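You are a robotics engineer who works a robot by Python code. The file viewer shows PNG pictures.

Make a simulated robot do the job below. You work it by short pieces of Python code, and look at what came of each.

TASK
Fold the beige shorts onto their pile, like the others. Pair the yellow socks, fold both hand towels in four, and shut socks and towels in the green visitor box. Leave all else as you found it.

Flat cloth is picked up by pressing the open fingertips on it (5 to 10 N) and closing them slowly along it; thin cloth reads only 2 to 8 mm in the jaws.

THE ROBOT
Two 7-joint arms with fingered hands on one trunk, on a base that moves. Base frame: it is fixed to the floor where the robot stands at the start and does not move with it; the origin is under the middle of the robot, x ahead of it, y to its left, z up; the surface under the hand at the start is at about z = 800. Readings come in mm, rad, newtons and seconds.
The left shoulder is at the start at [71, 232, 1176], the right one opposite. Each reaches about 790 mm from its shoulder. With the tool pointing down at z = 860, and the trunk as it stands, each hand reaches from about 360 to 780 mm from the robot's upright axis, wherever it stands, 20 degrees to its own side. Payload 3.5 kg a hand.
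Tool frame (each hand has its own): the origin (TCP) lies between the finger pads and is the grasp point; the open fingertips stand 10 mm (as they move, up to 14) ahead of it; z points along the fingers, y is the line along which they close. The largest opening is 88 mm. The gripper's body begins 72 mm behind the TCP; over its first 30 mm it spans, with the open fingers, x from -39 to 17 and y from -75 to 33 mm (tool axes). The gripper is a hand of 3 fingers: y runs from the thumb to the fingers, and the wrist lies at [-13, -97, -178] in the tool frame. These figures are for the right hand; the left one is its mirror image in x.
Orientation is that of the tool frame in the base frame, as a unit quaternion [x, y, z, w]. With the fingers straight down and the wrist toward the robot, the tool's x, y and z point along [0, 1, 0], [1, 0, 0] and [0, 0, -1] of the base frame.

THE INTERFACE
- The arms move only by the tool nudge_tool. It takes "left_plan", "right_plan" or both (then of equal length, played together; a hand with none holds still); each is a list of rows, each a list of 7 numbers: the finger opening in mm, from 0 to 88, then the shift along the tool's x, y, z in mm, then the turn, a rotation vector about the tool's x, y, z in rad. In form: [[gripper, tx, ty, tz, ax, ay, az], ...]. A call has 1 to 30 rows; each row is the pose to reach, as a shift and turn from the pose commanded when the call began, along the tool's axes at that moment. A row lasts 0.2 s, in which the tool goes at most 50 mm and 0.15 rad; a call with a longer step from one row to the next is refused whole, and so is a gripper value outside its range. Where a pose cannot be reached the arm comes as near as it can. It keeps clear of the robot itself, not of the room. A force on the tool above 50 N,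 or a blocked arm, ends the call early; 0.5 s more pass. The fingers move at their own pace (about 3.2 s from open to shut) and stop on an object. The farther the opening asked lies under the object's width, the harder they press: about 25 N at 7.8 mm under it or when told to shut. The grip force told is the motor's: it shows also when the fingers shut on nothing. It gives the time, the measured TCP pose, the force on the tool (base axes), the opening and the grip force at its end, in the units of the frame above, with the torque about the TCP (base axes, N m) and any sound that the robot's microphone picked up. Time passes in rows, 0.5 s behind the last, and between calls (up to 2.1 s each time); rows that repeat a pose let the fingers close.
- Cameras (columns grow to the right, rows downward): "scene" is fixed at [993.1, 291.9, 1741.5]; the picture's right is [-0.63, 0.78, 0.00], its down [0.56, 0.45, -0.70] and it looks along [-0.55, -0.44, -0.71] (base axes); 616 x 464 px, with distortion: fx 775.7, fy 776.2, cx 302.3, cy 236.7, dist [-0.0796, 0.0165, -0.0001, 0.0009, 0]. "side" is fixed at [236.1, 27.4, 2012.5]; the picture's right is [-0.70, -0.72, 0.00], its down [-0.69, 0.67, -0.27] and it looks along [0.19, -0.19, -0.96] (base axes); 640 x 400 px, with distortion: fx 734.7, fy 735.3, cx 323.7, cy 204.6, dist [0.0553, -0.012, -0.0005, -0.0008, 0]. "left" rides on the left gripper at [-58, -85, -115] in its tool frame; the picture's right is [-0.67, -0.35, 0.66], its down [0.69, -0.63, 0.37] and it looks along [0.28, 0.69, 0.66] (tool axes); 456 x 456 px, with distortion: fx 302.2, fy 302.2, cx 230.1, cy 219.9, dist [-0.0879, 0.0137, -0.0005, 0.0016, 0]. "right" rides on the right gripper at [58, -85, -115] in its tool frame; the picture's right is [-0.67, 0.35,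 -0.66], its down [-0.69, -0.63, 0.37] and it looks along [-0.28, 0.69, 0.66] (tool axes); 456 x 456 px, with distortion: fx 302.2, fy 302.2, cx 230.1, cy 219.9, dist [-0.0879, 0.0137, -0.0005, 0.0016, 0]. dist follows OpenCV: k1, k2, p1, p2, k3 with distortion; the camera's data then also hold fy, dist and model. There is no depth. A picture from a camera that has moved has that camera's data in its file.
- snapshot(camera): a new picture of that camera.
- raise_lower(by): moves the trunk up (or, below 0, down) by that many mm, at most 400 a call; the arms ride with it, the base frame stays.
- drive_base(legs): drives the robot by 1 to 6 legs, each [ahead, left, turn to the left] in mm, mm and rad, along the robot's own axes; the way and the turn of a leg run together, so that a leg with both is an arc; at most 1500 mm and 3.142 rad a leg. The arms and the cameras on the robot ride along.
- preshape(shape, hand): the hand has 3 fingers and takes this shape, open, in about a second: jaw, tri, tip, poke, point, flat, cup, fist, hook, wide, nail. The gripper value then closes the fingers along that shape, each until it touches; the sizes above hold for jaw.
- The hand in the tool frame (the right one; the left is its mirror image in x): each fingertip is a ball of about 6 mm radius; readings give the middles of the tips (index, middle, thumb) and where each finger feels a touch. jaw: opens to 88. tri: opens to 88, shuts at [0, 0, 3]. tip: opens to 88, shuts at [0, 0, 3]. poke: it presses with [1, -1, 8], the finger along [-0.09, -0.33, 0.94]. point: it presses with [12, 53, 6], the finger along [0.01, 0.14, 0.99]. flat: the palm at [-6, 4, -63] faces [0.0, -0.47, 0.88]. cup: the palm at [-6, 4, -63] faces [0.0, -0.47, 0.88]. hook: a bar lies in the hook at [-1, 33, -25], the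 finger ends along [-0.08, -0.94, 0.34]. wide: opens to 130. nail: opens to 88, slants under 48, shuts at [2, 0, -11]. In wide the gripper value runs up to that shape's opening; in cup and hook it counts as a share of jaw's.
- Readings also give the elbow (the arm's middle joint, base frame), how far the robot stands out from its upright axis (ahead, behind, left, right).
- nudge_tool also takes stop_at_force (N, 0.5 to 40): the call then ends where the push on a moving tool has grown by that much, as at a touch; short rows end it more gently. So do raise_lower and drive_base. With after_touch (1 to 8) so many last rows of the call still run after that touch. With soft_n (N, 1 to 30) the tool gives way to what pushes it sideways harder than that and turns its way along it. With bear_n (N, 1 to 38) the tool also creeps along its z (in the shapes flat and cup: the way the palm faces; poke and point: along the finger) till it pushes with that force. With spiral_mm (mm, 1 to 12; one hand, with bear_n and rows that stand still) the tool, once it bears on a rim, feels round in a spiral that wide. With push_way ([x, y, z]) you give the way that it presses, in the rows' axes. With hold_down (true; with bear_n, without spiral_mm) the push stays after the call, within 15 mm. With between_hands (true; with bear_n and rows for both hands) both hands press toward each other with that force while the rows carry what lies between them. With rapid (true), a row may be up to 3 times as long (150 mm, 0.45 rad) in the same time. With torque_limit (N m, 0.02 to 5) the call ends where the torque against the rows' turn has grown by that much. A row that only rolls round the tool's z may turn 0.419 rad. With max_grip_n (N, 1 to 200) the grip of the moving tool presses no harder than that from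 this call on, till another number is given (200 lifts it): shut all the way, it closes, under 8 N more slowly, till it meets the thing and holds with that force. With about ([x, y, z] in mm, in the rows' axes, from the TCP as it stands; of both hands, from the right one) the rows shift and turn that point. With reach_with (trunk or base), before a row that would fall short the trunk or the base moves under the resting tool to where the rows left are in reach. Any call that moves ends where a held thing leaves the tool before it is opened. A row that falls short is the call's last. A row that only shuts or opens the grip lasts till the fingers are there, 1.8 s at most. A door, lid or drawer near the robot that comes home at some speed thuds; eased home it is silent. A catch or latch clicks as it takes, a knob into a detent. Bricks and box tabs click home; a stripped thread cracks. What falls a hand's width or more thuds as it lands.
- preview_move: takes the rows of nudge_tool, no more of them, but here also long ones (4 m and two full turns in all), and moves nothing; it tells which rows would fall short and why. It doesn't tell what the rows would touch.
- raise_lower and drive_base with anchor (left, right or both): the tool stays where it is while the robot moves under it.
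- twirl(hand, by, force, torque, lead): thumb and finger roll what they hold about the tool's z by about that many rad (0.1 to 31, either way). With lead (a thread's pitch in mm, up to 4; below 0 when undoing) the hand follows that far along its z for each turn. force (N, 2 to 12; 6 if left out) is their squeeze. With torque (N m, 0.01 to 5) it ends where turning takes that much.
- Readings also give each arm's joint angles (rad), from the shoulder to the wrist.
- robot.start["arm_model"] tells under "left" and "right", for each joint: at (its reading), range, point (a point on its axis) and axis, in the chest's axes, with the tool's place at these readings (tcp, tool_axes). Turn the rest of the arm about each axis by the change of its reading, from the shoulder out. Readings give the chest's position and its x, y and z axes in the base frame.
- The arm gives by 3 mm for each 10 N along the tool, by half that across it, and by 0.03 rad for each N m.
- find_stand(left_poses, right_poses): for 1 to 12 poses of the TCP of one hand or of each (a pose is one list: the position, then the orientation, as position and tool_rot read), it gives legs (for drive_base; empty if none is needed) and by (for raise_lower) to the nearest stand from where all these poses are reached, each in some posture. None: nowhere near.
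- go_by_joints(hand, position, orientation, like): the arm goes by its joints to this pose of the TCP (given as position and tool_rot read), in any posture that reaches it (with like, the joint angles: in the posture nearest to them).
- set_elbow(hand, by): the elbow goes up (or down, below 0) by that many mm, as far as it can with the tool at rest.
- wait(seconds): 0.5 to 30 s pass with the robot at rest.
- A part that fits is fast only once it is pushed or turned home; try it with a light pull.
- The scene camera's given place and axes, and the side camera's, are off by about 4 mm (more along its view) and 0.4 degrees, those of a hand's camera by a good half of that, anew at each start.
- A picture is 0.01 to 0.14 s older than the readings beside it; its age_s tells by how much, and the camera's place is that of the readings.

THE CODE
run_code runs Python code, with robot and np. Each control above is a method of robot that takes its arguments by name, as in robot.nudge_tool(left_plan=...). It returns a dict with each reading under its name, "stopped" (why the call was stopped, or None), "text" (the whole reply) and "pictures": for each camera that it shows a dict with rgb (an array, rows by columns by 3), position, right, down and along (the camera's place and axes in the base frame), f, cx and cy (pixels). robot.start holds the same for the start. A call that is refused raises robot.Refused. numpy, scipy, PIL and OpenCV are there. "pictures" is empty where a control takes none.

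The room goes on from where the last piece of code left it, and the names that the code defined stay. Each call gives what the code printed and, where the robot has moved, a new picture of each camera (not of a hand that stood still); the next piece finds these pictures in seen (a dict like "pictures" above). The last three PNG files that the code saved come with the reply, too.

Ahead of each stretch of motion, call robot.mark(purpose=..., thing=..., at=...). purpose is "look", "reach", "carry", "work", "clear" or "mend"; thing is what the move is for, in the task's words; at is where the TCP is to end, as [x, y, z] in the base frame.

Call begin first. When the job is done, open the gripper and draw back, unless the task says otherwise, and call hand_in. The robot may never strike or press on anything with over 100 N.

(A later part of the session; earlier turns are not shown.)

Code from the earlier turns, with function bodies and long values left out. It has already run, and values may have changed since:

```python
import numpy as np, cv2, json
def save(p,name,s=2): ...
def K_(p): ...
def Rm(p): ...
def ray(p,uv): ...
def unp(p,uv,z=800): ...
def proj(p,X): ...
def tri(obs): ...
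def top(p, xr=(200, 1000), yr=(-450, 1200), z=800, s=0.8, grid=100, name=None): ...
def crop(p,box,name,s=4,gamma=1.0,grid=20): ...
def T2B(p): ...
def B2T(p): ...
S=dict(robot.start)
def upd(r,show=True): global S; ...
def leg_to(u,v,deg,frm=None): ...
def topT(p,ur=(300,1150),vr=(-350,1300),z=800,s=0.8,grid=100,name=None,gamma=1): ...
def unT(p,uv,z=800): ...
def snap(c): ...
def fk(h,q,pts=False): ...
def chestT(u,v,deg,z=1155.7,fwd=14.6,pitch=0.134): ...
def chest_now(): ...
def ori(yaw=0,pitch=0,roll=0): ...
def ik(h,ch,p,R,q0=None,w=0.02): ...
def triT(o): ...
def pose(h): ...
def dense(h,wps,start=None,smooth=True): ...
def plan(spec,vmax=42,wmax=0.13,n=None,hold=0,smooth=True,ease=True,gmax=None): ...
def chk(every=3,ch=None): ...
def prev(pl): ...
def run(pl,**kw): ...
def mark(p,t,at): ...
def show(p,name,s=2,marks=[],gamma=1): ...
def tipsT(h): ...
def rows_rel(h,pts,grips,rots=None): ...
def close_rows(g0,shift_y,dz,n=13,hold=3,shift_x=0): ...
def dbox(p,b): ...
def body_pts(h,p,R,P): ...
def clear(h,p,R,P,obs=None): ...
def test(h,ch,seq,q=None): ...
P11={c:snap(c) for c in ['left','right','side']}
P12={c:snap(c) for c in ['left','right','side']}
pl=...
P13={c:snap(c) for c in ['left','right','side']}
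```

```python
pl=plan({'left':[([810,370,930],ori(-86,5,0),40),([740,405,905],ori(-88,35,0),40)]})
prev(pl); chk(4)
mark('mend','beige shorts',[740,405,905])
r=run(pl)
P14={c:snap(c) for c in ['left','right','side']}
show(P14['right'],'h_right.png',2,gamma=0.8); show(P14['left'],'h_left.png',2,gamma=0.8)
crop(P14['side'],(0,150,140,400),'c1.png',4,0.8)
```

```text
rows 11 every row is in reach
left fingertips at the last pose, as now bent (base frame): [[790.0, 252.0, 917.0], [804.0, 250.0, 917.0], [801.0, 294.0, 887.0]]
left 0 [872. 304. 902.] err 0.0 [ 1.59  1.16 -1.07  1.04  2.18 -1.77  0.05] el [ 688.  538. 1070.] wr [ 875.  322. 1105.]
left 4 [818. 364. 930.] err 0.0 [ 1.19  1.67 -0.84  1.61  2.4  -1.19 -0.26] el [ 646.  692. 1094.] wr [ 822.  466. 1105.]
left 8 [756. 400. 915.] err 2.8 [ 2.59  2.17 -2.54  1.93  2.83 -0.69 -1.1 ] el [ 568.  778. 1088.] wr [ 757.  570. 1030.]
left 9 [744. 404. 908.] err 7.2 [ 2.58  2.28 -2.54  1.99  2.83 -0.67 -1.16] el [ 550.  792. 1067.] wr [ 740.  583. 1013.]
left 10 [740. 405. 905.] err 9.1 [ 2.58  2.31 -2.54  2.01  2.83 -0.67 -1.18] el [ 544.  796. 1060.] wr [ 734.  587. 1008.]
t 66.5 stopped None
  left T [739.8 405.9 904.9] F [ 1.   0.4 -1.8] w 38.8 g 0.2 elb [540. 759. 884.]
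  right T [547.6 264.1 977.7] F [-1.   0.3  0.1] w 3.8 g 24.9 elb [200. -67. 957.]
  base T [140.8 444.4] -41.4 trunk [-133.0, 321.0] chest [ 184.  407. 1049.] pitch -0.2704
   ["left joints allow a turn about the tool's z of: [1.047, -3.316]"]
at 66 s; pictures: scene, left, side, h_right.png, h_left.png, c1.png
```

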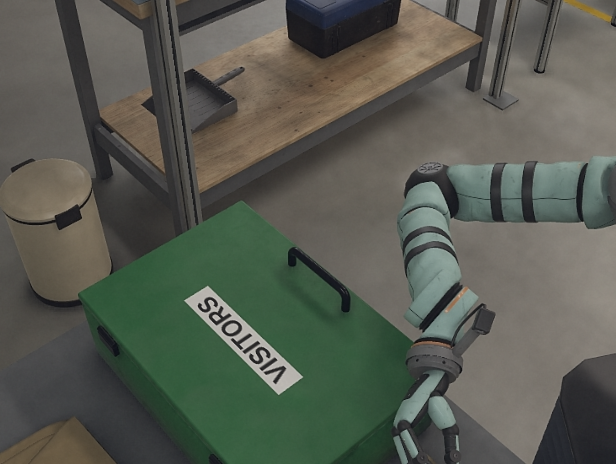

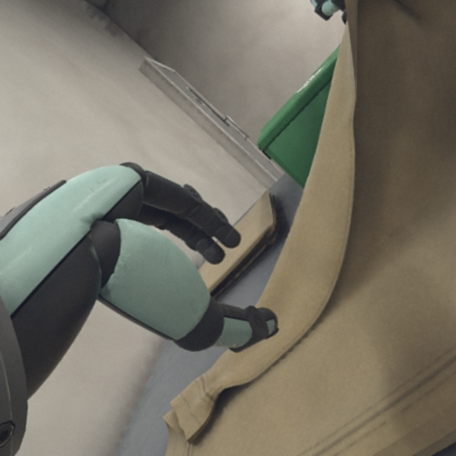

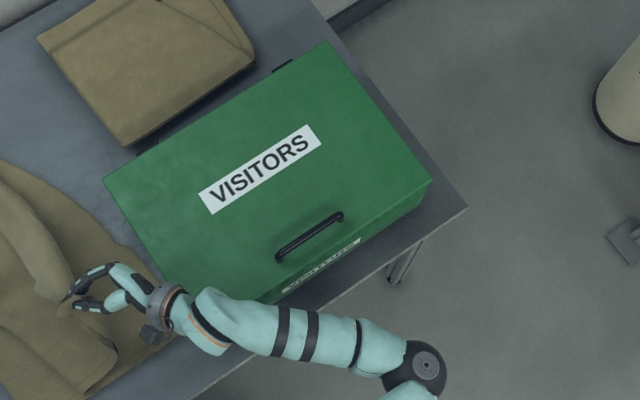

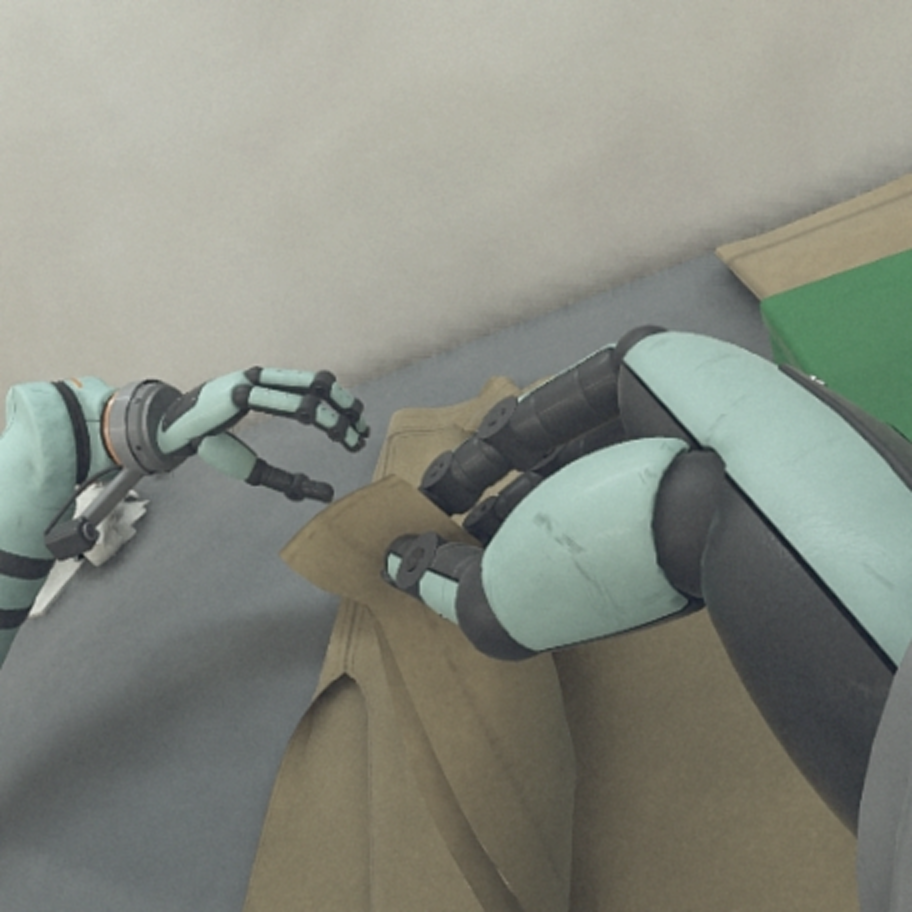

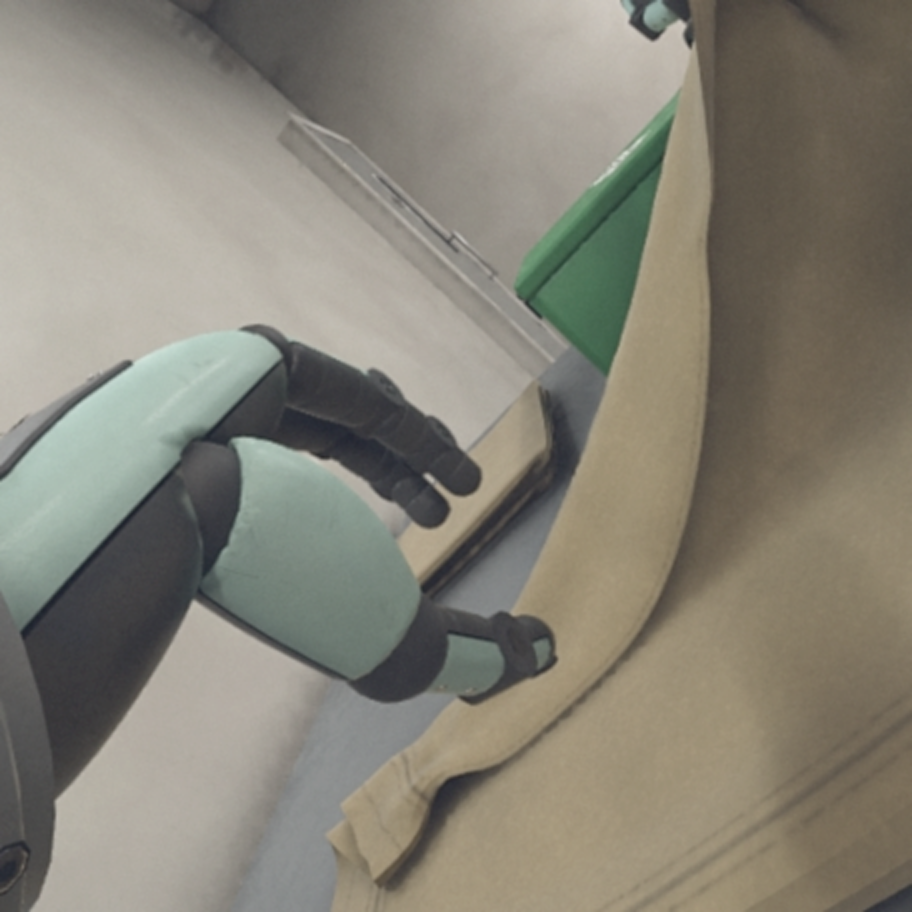

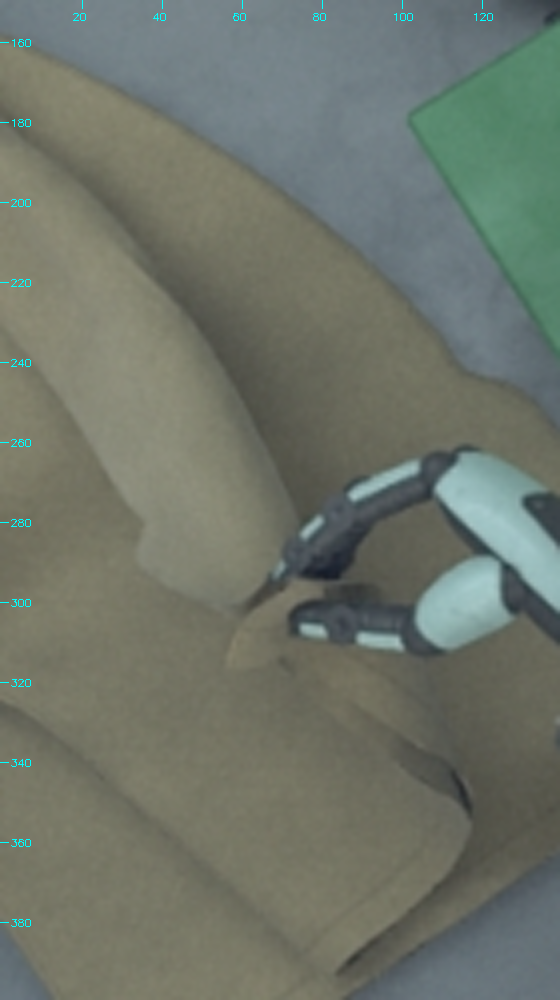

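```python
def curve3d(pa,ca,pb,cb):
    cb=np.array(cb,float); t=np.linspace(0,len(cb)-1,150)
    cb=np.stack([np.interp(t,np.arange(len(cb)),cb[:,j]) for j in (0,1)],1)
    for a in ca:
        res=[tri([(pa,a),(pb,tuple(b))]) for b in cb]
        i=int(np.argmin([r[1][0] for r in res])); print(a,B2T(res[i][0]).round(),res[i][1][0],cb[i].round())
edgeL=[(347,25),(354,80),(354,130),(355,170),(350,230),(338,280),(322,315),(290,350),(250,382)]
curve3d(P14['side'],[(0,231),(12,246),(24,265),(35,281),(34,289),(45,297),(58,303)],P14['left'],edgeL)
print(S['left_joint angles'])
```

```text
(0, 231) [770. 346. 818.] 0.3 [304. 334.]
(12, 246) [732. 339. 828.] 0.1 [333. 291.]
(24, 265) [678. 329. 866.] 0.1 [352. 203.]
(35, 281) [627. 316. 917.] 0.2 [354.  94.]
(34, 289) [609. 317. 942.] 0.0 [350.  46.]
(45, 297) [592. 306. 951.] 5.6 [347.  25.]
(58, 303) [581. 294. 950.] 12.3 [347.  25.]
[0.068, 0.991, 0.55, 1.955, 2.281, -1.227, -0.443]
at 66 s; pictures: none, as the robot has not moved
```

```python
o=ori(-72,25,0)
test('left',chest_now(),[([715,385,880],ori(-78,28,0)),([697,350,858],o),([688,305,853],o),([690,315,850],o),([705,280,885],ori(-80,0,0)),([727,238,835],ori(-85,-22,0))])
test('right',chest_now(),[([546,245,935],ori(-14,0,50)),([544,225,900],ori(-10,0,28)),([543,212,860],ori(-5,0,5))])
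pl=plan({'left':[([715,385,880],ori(-78,28,0),40),([697,350,858],o,40),([688,305,853],o,40),([690,315,850],o,0)]},vmax=22,gmax=5.5,hold=2)
prev(pl)
```

```text
left [715, 385, 880] err 0.0 0.0 [ 0.04  0.97  0.47  2.17  1.83 -1.12 -0.08] el [532. 762. 876.] wr [692. 553. 992.] {'table': (21, 'upper1.0')}
left [697, 350, 858] err 0.0 0.0 [ 0.13  0.89  0.32  2.28  1.48 -1.17  0.23] el [536. 736. 852.] wr [659. 509. 978.] {'table': (-2, 'upper1.0')}
left [688, 305, 853] err 0.0 0.0 [ 0.27  0.83  0.16  2.28  1.33 -1.22  0.36] el [554. 697. 836.] wr [650. 464. 973.] {'table': (-18, 'upper1.0')}
left [690, 315, 850] err 0.0 0.0 [ 0.24  0.84  0.19  2.28  1.36 -1.21  0.32] el [547. 706. 837.] wr [652. 474. 970.] {'table': (-18, 'upper1.0')}
left [705, 280, 885] err 0.0 0.0 [ 0.81  1.1  -0.18  2.    1.79 -1.69  0.6 ] el [654. 632. 937.] wr [ 701.  378. 1063.] {}
left [727, 238, 835] err 0.0 0.0 [ 1.16  0.9  -0.54  1.58  1.89 -2.03  0.62] el [670. 528. 949.] wr [ 737.  262. 1036.] {'box': (29, 'hand2'), 'table': (56, 'hand2')}
right [546, 245, 935] err 0.0 0.0 [ 1.54  0.77 -1.13  2.08 -2.33  0.83 -1.73] el [ 214.  -74. 1015.] wr [ 417.  128. 1040.] {'box': (24, 'hand3')}
right [544, 225, 900] err 0.0 0.0 [ 1.75  0.76 -1.31  2.03 -2.33  1.01 -1.94] el [ 238.  -63. 1067.] wr [ 432.  149. 1051.] {'box': (14, 'hand3')}
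right [543, 212, 860] err 0.0 0.0 [ 1.94  0.63 -1.53  1.99 -2.46  1.2  -2.07] el [ 276.  -30. 1107.] wr [ 444.  192. 1036.] {'box': (12, 'hand3')}
rows 18 every row is in reach
left fingertips at the last pose, as now bent (base frame): [[732.0, 168.0, 858.0], [746.0, 170.0, 858.0], [731.0, 216.0, 835.0]]
at 66 s; pictures: scene, side
```

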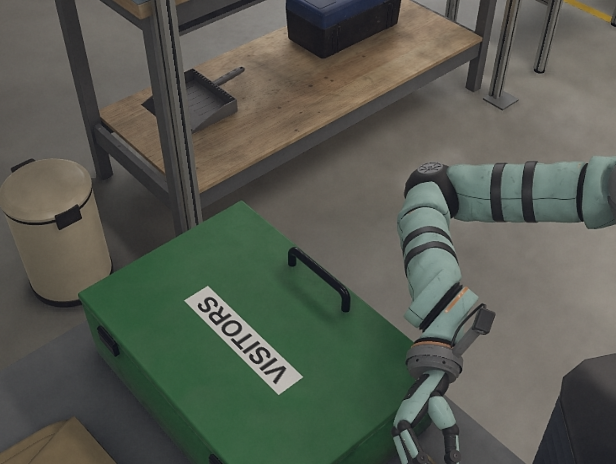

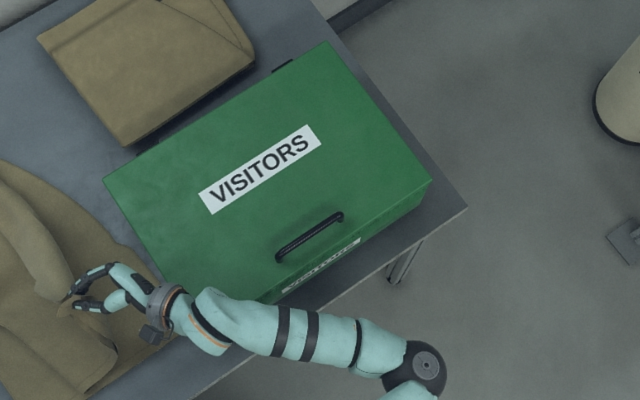

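```python
o=ori(-70,22,0)
mark('mend','beige shorts',[690,315,850])
r=run(plan({'left':[([722,392,905],o,40)]},wmax=0.12))
r=upd(robot.set_elbow(hand='left',by=1080-S['left_elbow'][2])); print(S['left_joint angles'])
test('left',chest_now(),[([697,350,858],o),([688,305,853],o),([690,315,850],o),([705,280,885],ori(-80,0,0)),([727,238,835],ori(-85,-22,0))])
```

```text
t 67.9 stopped None
  left T [722.  392.  905.1] F [ 0.4  1.  -0.6] w 38.8 g 0.0 elb [550. 787. 947.]
  right T [547.6 264.1 977.7] F [-1.   0.4  0.1] w 3.8 g 24.6 elb [200. -67. 957.]
  base T [140.9 444.4] -41.4 trunk [-133.0, 321.0] chest [ 184.  407. 1049.] pitch -0.2703
   ["left joints allow a turn about the tool's z of: [1.92, -1.571]"]
t 69.2 stopped None
  left T [722.4 391.9 904.3] F [ 0.2  1.  -0.4] w 38.8 g 0.0 elb [ 553.  800. 1079.]
  right T [547.7 264.1 977.9] F [-0.4  1.6  0.1] w 3.8 g 24.5 elb [201. -67. 956.]
  base T [140.9 444.4] -41.4 trunk [-133.0, 321.0] chest [ 185.  407. 1048.] pitch -0.272
[-0.621, 1.613, 0.761, 2.196, 1.751, -0.447, 0.084]
left [697, 350, 858] err 0.0 0.0 [-0.    1.41  0.16  2.29  1.27 -0.68  0.5 ] el [579. 778. 986.] wr [655. 501. 987.] {}
left [688, 305, 853] err 0.0 0.0 [ 0.29  1.28 -0.06  2.29  1.16 -0.88  0.66] el [602. 738. 944.] wr [646. 456. 982.] {}
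left [690, 315, 850] err 0.0 0.0 [ 0.23  1.29 -0.02  2.29  1.17 -0.84  0.62] el [596. 747. 948.] wr [648. 466. 979.] {}
left [705, 280, 885] err 0.0 0.0 [ 0.89  1.28 -0.36  2.01  1.8  -1.45  0.56] el [662. 651. 984.] wr [ 701.  378. 1063.] {}
left [727, 238, 835] err 0.0 0.0 [ 1.24  0.99 -0.71  1.58  1.92 -1.87  0.57] el [679. 538. 978.] wr [ 737.  262. 1036.] {'box': (29, 'hand2'), 'table': (56, 'hand2')}
at 69 s; pictures: scene, left, side
```

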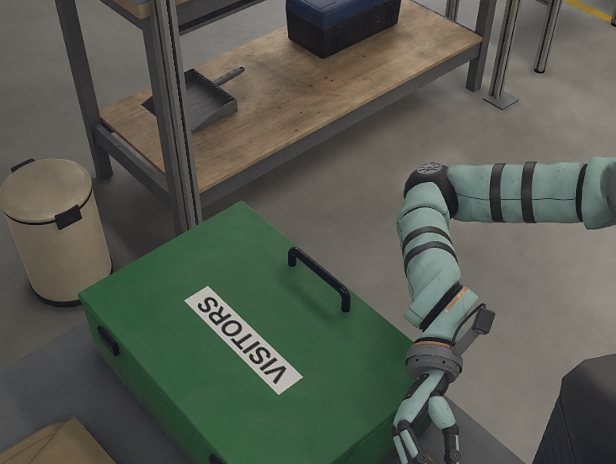

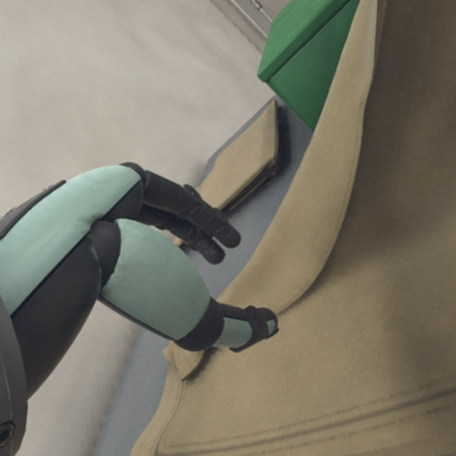

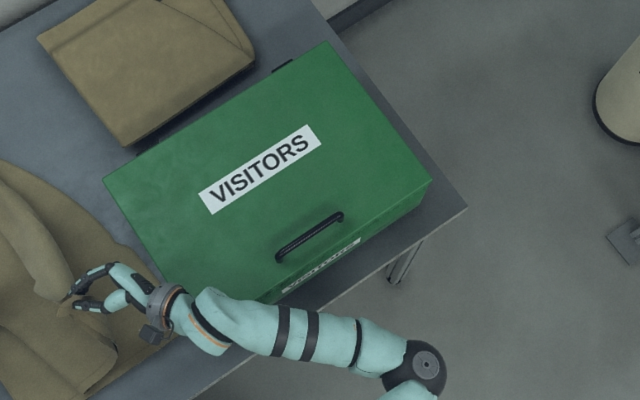

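```python
pl=plan({'left':[([691,328,874],o,40),([692,319,856],o,40),([694,298,856],o,40),([689,313,854],o,0)]},vmax=26,gmax=5.5,hold=2,smooth=False)
prev(pl)
mark('mend','beige shorts',[689,313,854])
r=run(pl); print(S['left_joint angles'],S['left_fingertips'])
P15={c:snap(c) for c in ['left','right','side']}
show(P15['right'],'h_right.png',2,gamma=0.8); show(P15['left'],'h_left.png',2,gamma=0.8)
crop(P15['side'],(0,150,140,400),'c1.png',4,0.8)
```

```text
rows 16 every row is in reach
left fingertips at the last pose, as now bent (base frame): [[732.0, 165.0, 861.0], [746.0, 168.0, 861.0], [728.0, 215.0, 841.0]]
t 73.7 stopped None
  left T [689.2 313.1 853.9] F [-0.2 -0.1 -0.1] w 0.0 g 24.2 elb [ 612.  698. 1151.]
  right T [547.8 264.  977.7] F [-1.1  2.6 -0.6] w 3.8 g 24.5 elb [201. -67. 956.]
  base T [140.9 444.4] -41.4 trunk [-133.0, 321.0] chest [ 185.  406. 1048.] pitch -0.2723
   ['left_mean force: [-0.06, -0.05, -0.14]', 'right_mean force: [-0.65, 2.65, -0.57]', "left joints allow a turn about the tool's z of: [0.349, -1.222]"]
[-0.73, 2.094, 0.59, 2.239, -0.045, -0.349, 2.021] [[-5.9, 0.5, 2.9], [9.9, -1.8, 2.4], [0.6, 2.0, 2.1]]
at 74 s; pictures: scene, left, side, h_right.png, h_left.png, c1.png
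```

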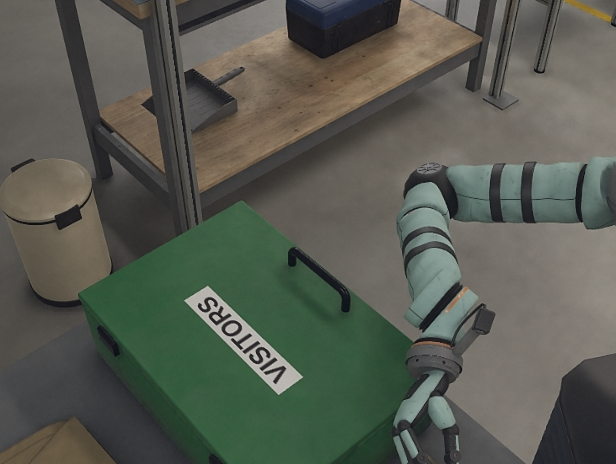

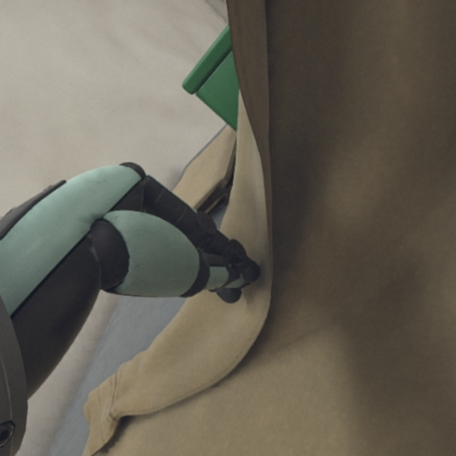

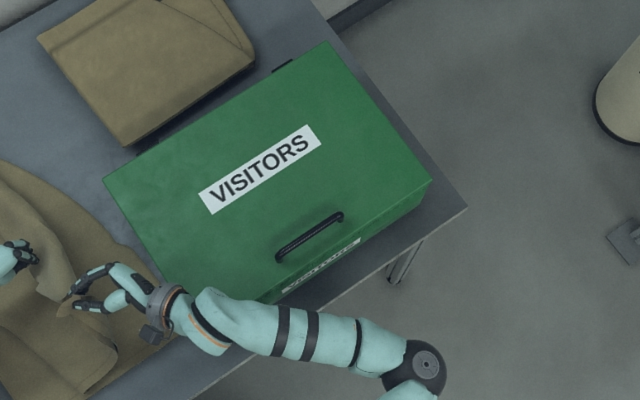

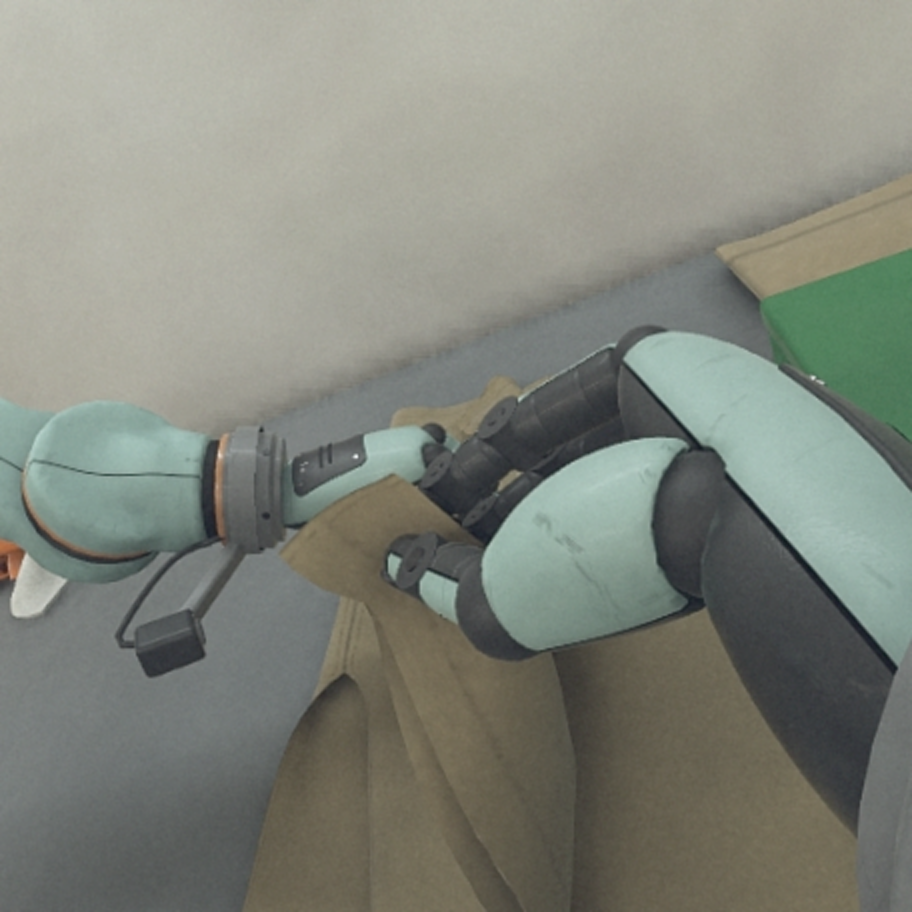

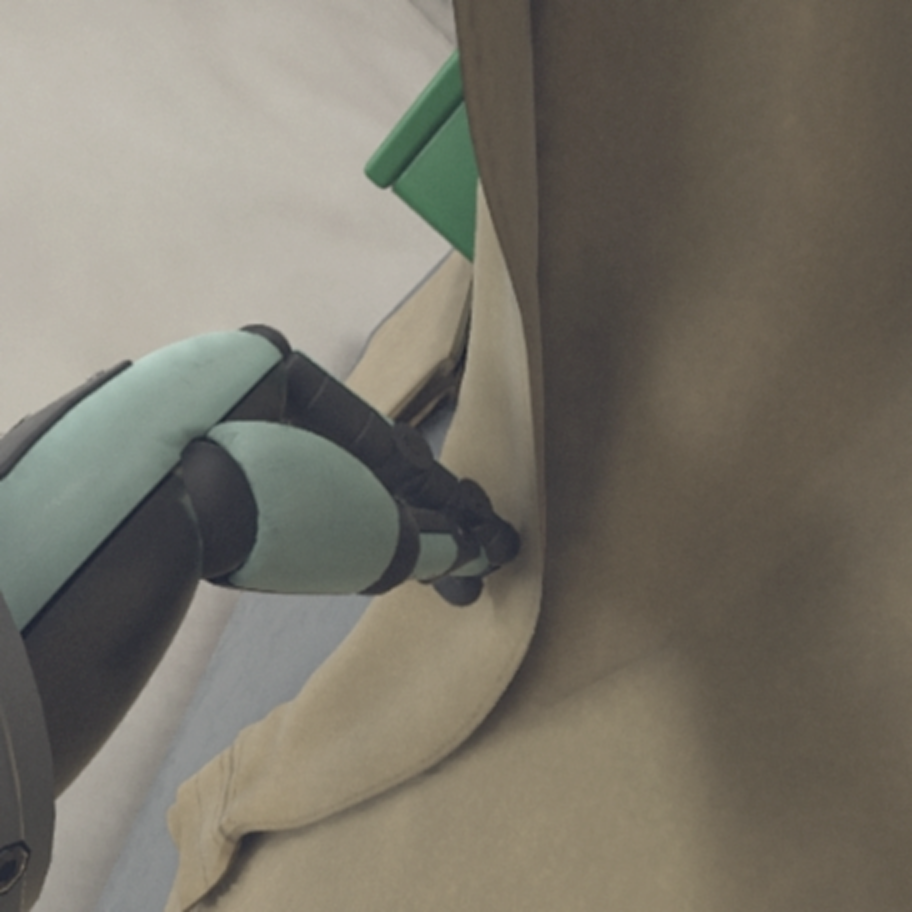

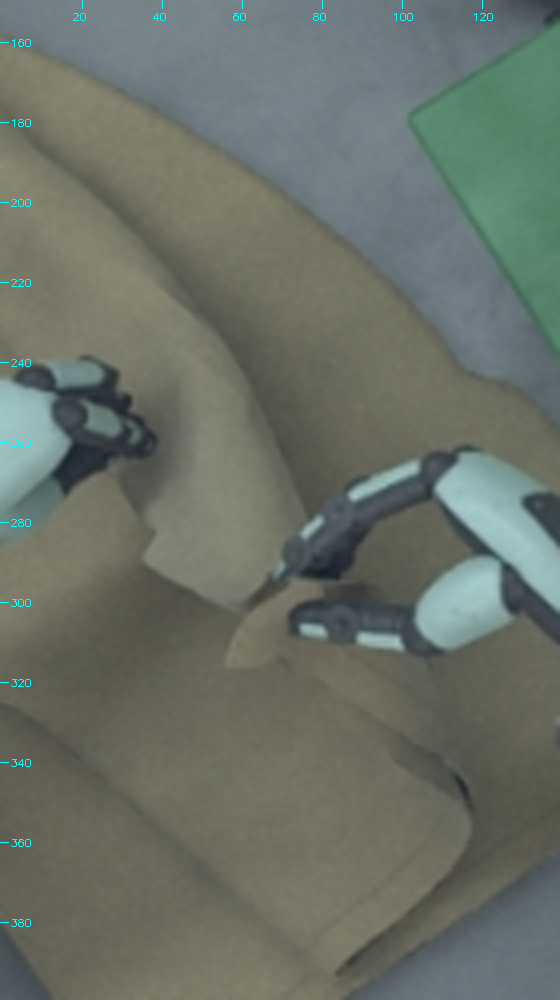

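```python
o=ori(-70,32,0)
mark('mend','beige shorts',[672,352,878])
r=run(plan({'left':[([682,330,872],ori(-70,27,0),25),([672,352,880],o,56)]},vmax=26,gmax=5.5,hold=1)); print(S['left_joint angles'])
P16={c:snap(c) for c in ['left','right','side']}
show(P16['left'],'h_left.png',2,gamma=0.8)
crop(P16['side'],(0,150,140,400),'c1.png',4,0.8); print(tipsT('left').round())
```

```text
t 77.5 stopped None
  left T [671.9 351.4 879.4] F [ 0.9 -0.3 -0.1] w 54.5 g 0.0 elb [ 569.  780. 1099.]
  right T [547.7 264.  977.7] F [-1.2  2.4 -0.4] w 3.8 g 24.6 elb [201. -67. 956.]
  base T [140.9 444.4] -41.4 trunk [-133.0, 321.0] chest [ 185.  407. 1048.] pitch -0.272
   ["left joints allow a turn about the tool's z of: [4.189, -0.524]"]
[-0.686, 1.738, 0.565, 2.377, -0.213, -0.286, 1.902]
[[678. 322. 894.]
 [690. 325. 894.]
 [662. 377. 859.]]
at 78 s; pictures: scene, left, side, h_left.png, c1.png
```

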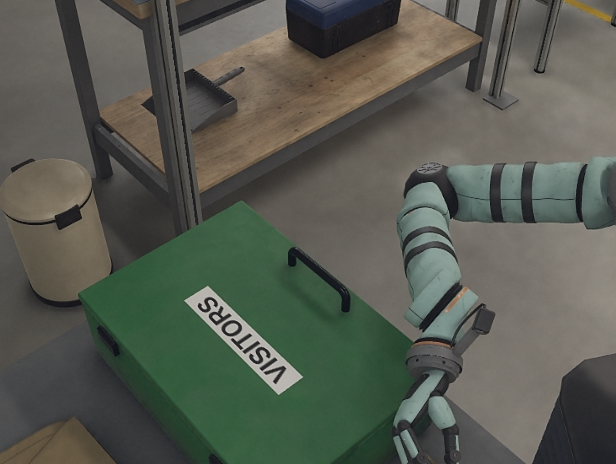

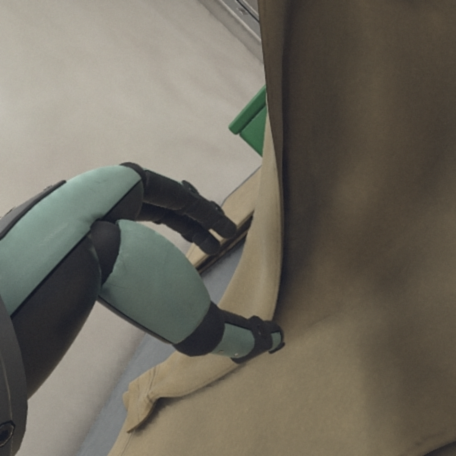

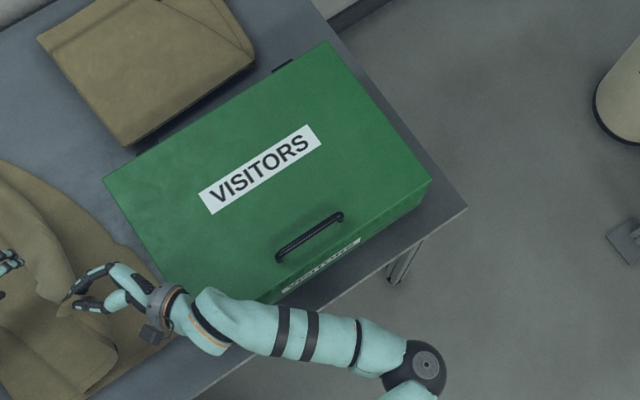

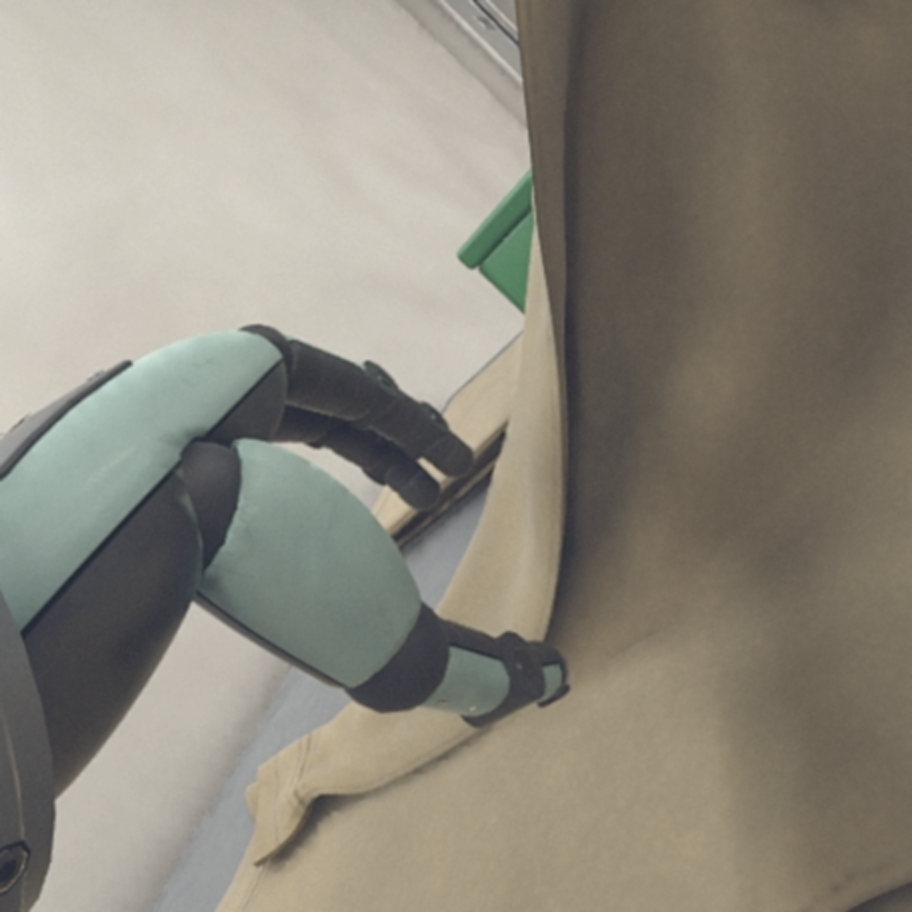

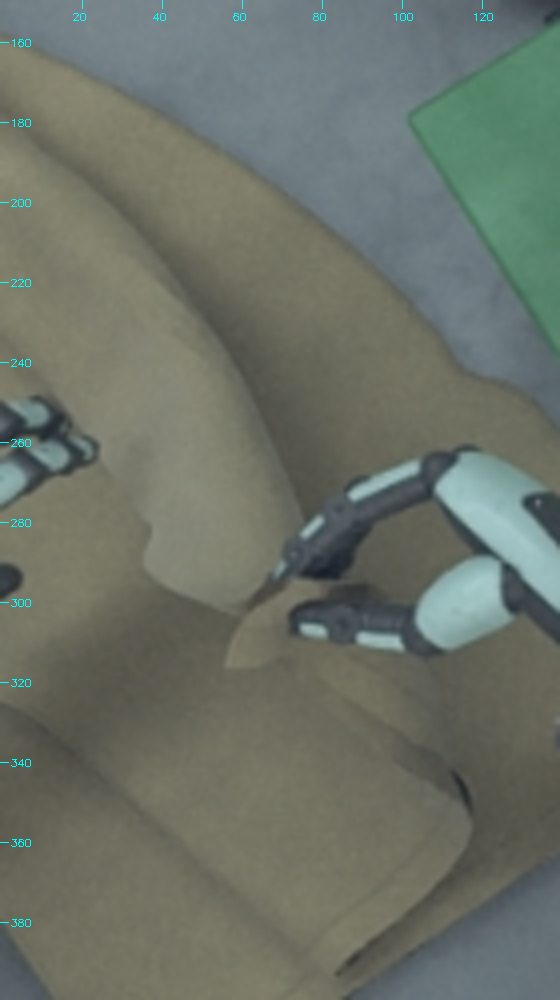

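```python
edgeL=[(259,0),(264,70),(268,120),(277,165),(282,215),(281,270),(274,312),(240,360),(190,392)]
curve3d(P16['side'],[(0,231),(12,246),(24,263),(30,272),(37,281),(35,289),(45,297)],P16['left'],edgeL)
print('tips in side',proj(P16['side'],T2B(tipsT('left'))).round(1))
print('tips in left',proj(P16['left'],T2B(tipsT('left'))).round(1))
print('right tips in side',proj(P16['side'],T2B(tipsT('right'))).round(1))
```

```text
(0, 231) [769. 346. 819.] 0.3 [220. 373.]
(12, 246) [733. 340. 825.] 0.4 [248. 349.]
(24, 263) [690. 333. 842.] 0.2 [275. 306.]
(30, 272) [663. 327. 866.] 0.1 [281. 255.]
(37, 281) [630. 316. 904.] 0.0 [277. 163.]
(35, 289) [614. 320. 926.] 0.0 [267. 109.]
(45, 297) [585. 306. 959.] 1.5 [259.   0.]
tips in side [[ 21.5 259. ]
 [ 15.4 253.6]
 [  3.4 291.2]]
tips in left [[230.3 230.8]
 [215.4 244.9]
 [277.2 337.6]]
right tips in side [[ 71.9 293.1]
 [ 80.9 295.7]
 [ 77.4 301.9]]
at 78 s; pictures: none, as the robot has not moved
```

```python
mark('mend','beige shorts',[661,292,873])
r=run(plan({'left':[([663,322,878],o,54),([661,292,873],o,44)]},vmax=20,gmax=5.5)); print(S['left_joint angles'])
P17={c:snap(c) for c in ['left','side']}
show(P17['left'],'h_left.png',2,gamma=0.8)
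crop(P17['side'],(0,150,140,400),'c1.png',4,0.8); print(tipsT('left').round())
```

```text
t 79.2 stopped None
  left T [660.3 292.7 873.3] F [-0.6  0.7 -0.5] w 43.0 g 0.0 elb [ 614.  678. 1167.]
  right T [547.5 264.1 977.8] F [0.3 2.3 0.4] w 3.8 g 25.4 elb [201. -67. 956.]
  base T [140.9 444.4] -41.4 trunk [-133.0, 321.0] chest [ 185.  406. 1048.] pitch -0.2722
   ["left joints allow a turn about the tool's z of: [0.349, -1.047]"]
[-0.611, 2.182, 0.415, 2.358, -0.412, -0.654, 2.557]
[[664. 267. 884.]
 [678. 271. 884.]
 [652. 313. 855.]]
at 79 s; pictures: scene, left, side, h_left.png, c1.png
```

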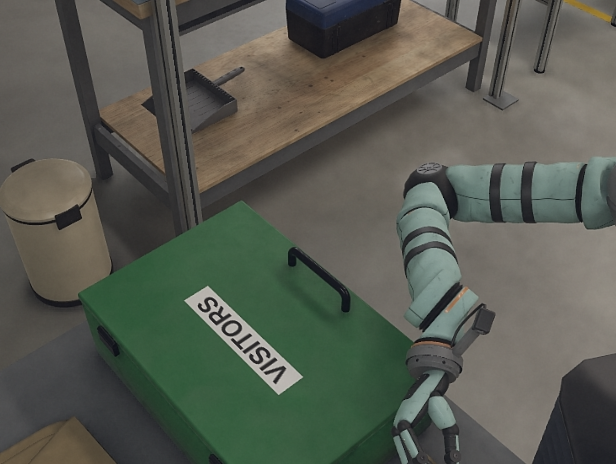

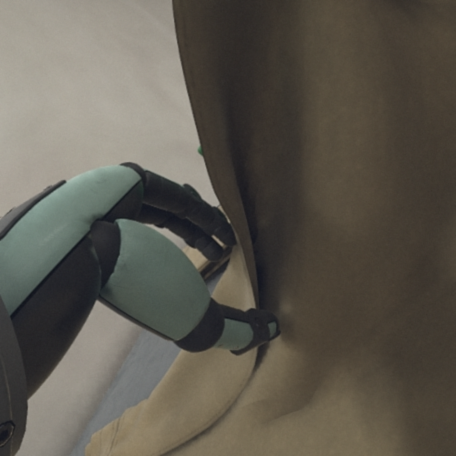

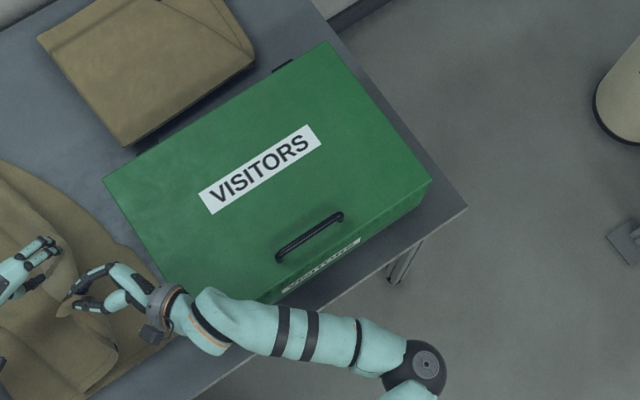

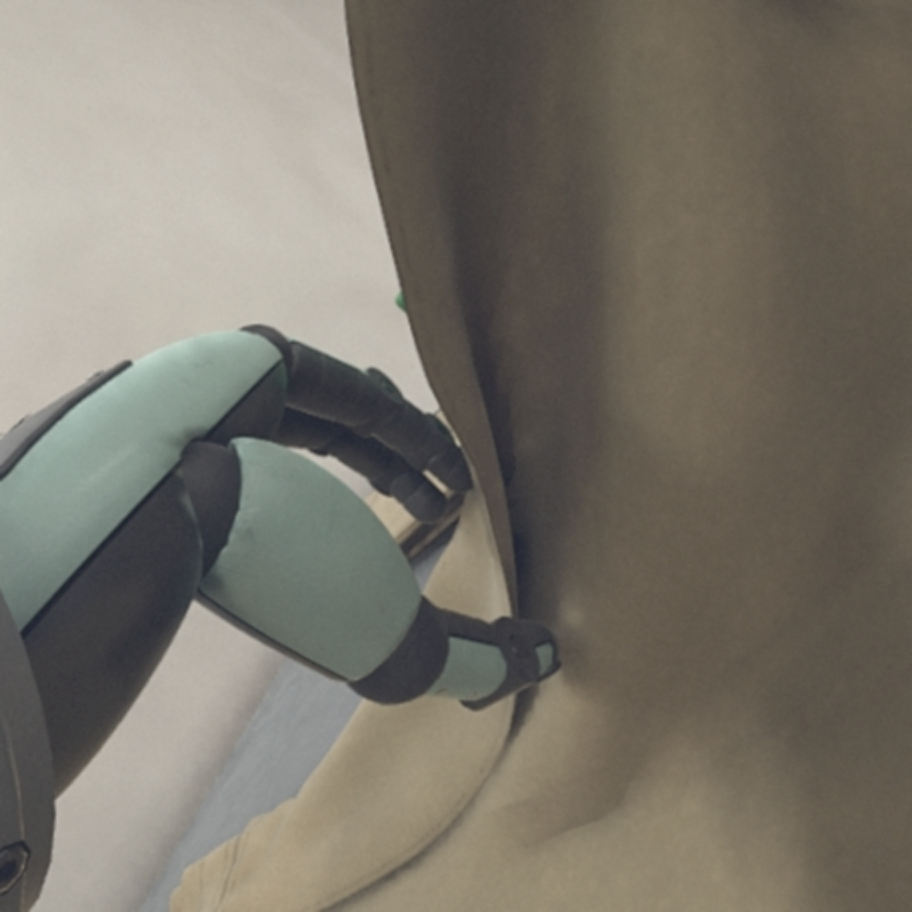

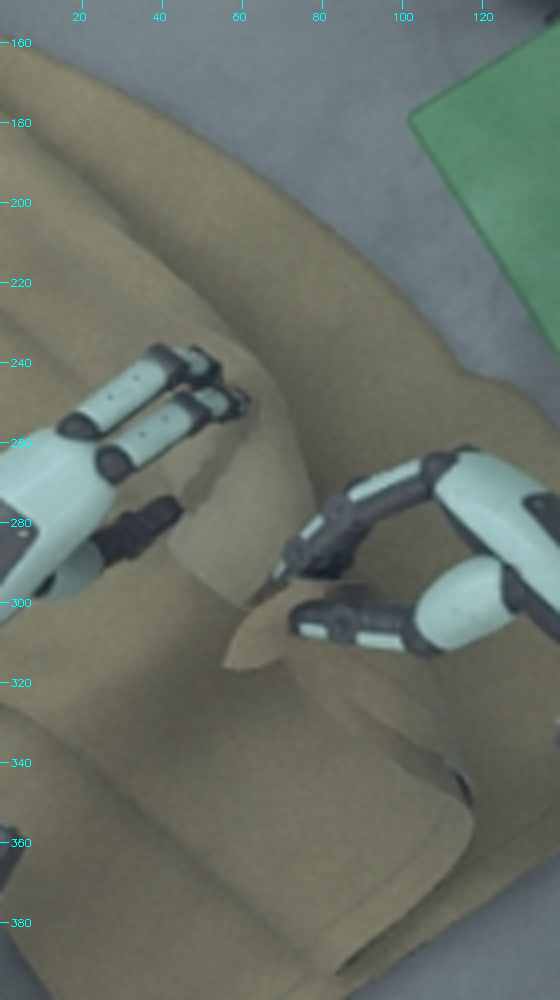

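```python
r=run(plan({'left':[([655,305,863],o,0)]},vmax=20,gmax=5.0,hold=3,ease=False)); print(S['left_joint angles'],S['left_fingertips'])
P18={c:snap(c) for c in ['left','side']}
show(P18['left'],'h_left.png',2,gamma=0.8)
crop(P18['side'],(0,150,140,400),'c1.png',4,0.8); print(tipsT('left').round())
```

```text
t 81.7 stopped None
  left T [655.7 304.8 863.1] F [-0.6 -1.3  1.2] w 5.8 g 24.5 elb [ 614.  689. 1159.]
  right T [547.8 264.1 977.4] F [ 1.3  2.7 -0.5] w 3.7 g 25.3 elb [201. -67. 956.]
  base T [140.9 444.4] -41.4 trunk [-133.0, 321.0] chest [ 185.  406. 1048.] pitch -0.2722
   ['left_mean force: [-0.72, -1.28, 1.0]', 'right_mean force: [1.57, 2.43, -0.53]', "left joints allow a turn about the tool's z of: [0.349, -0.873]"]
[-0.646, 2.145, 0.403, 2.377, -0.461, -0.67, 2.552] [[-5.3, 8.2, 2.7], [9.7, 6.9, 1.6], [-1.4, -2.1, -0.6]]
[[654. 295. 865.]
 [667. 302. 865.]
 [654. 306. 862.]]
at 82 s; pictures: scene, left, side, h_left.png, c1.png
```

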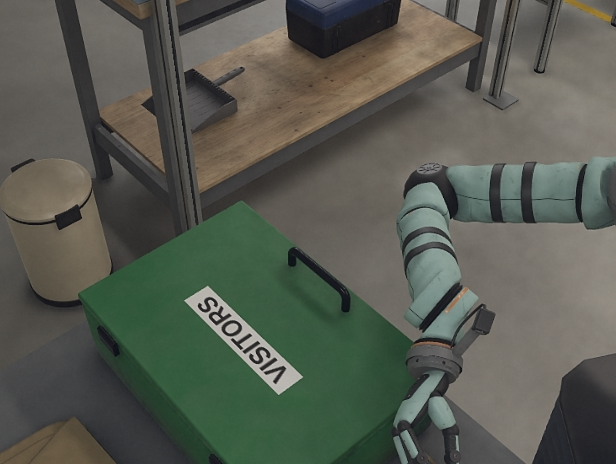

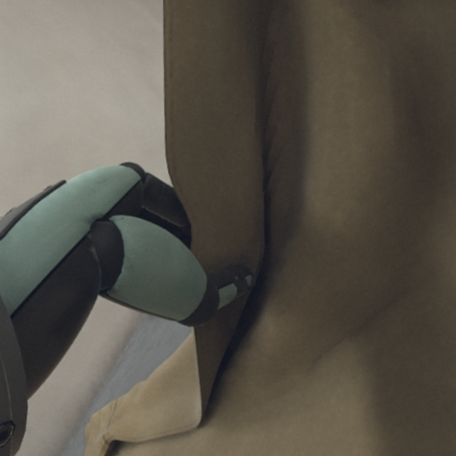

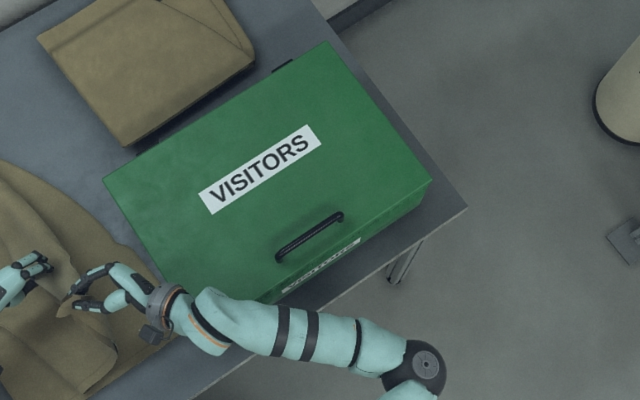

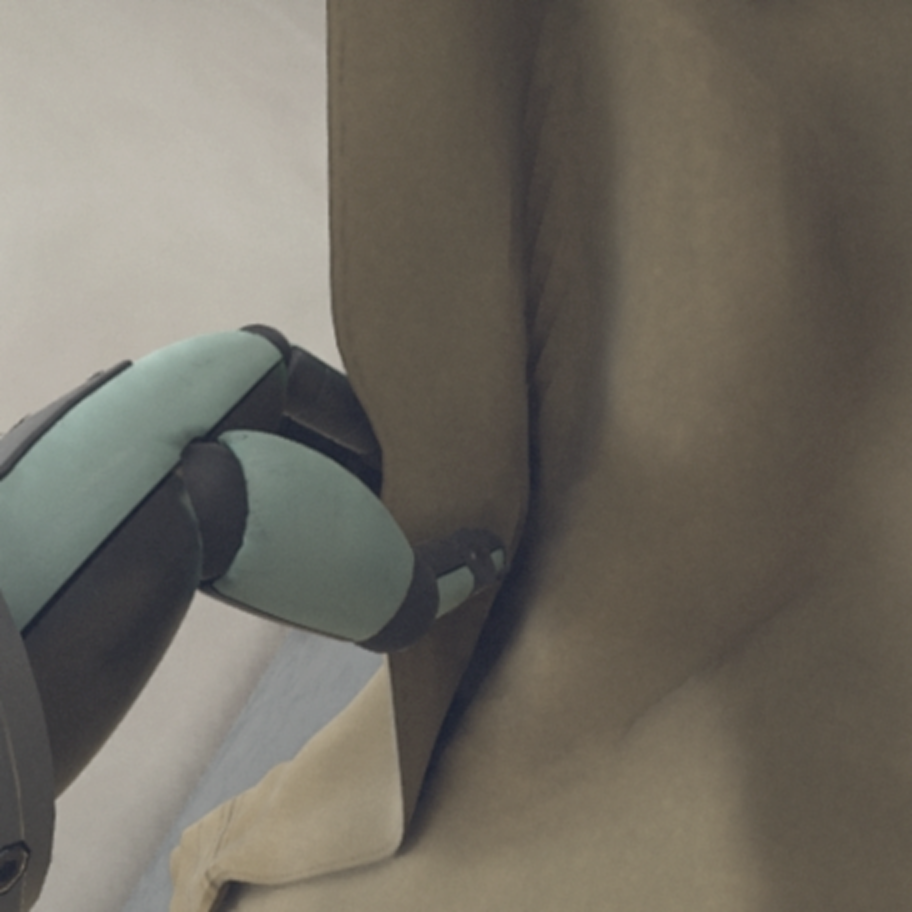

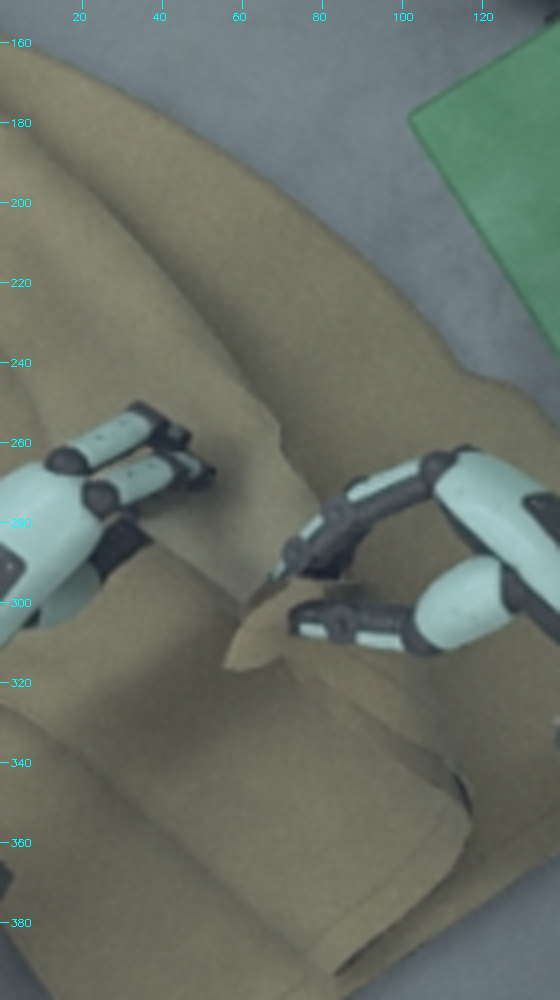

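```python
Lw=[([672,285,890],ori(-78,0,0),0),([692,255,875],ori(-84,-28,0),0),([704,246,838],ori(-86,-40,0),0)]
Rw=[([548,255,960],ori(-14,0,62),0),([550,238,925],ori(-12,0,42),0),([553,222,885],ori(-8,0,20),0)]
test('left',chest_now(),[(w[0],w[1]) for w in Lw]); test('right',chest_now(),[(w[0],w[1]) for w in Rw])
pl=plan({'left':Lw,'right':Rw},vmax=25,wmax=0.12); prev(pl)
```

```text
left [672, 285, 890] err 0.2 0.0 [-0.33  2.54  0.34  2.06 -0.9   0.24  2.97] el [ 589.  598. 1243.] wr [ 665.  383. 1068.] {}
left [692, 255, 875] err 15.1 0.07 [-1.12  2.54  1.38  1.63 -1.62  1.28  2.81] el [ 647.  563. 1143.] wr [ 699.  287. 1080.] {'box': (32, 'hand2')}
left [704, 246, 838] err 46.6 0.22 [-1.12  2.54  1.3   1.65 -1.63  1.25  2.79] el [ 648.  564. 1140.] wr [ 702.  295. 1055.] {'box': (11, 'hand3'), 'table': (44, 'hand2')}
right [548, 255, 960] err 0.0 0.0 [ 1.44  0.75 -1.04  2.08 -2.29  0.7  -1.66] el [207. -73. 986.] wr [ 414.  120. 1032.] {'box': (33, 'hand3'), 'handle': (62, 'fore0.8')}
right [550, 238, 925] err 0.0 0.0 [ 1.64  0.77 -1.2   2.04 -2.28  0.88 -1.84] el [ 226.  -71. 1038.] wr [ 428.  132. 1049.] {'box': (23, 'hand3')}
right [553, 222, 885] err 0.0 0.0 [ 1.84  0.7  -1.39  1.98 -2.35  1.07 -2.01] el [ 257.  -50. 1082.] wr [ 447.  163. 1048.] {'box': (11, 'hand3')}
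rows 15 left hand would fall short: row 11, 12, 13, 14, 15 (row 11: joint 1, 2 at its end (1 is at the shoulder); short by 9.0 mm and 0.105 rad; another posture of the arm reaches the last pose; with reach_with the robot looks for a place from which the rows are in reach)
left fingertips at the last pose, as now bent (base frame): [[731.0, 119.0, 831.0], [745.0, 118.0, 833.0], [734.0, 124.0, 841.0]]
right fingertips at the last pose, as now bent (base frame): [[595.0, 128.0, 884.0], [587.0, 114.0, 879.0], [581.0, 128.0, 886.0]]
at 82 s; pictures: scene, side
```

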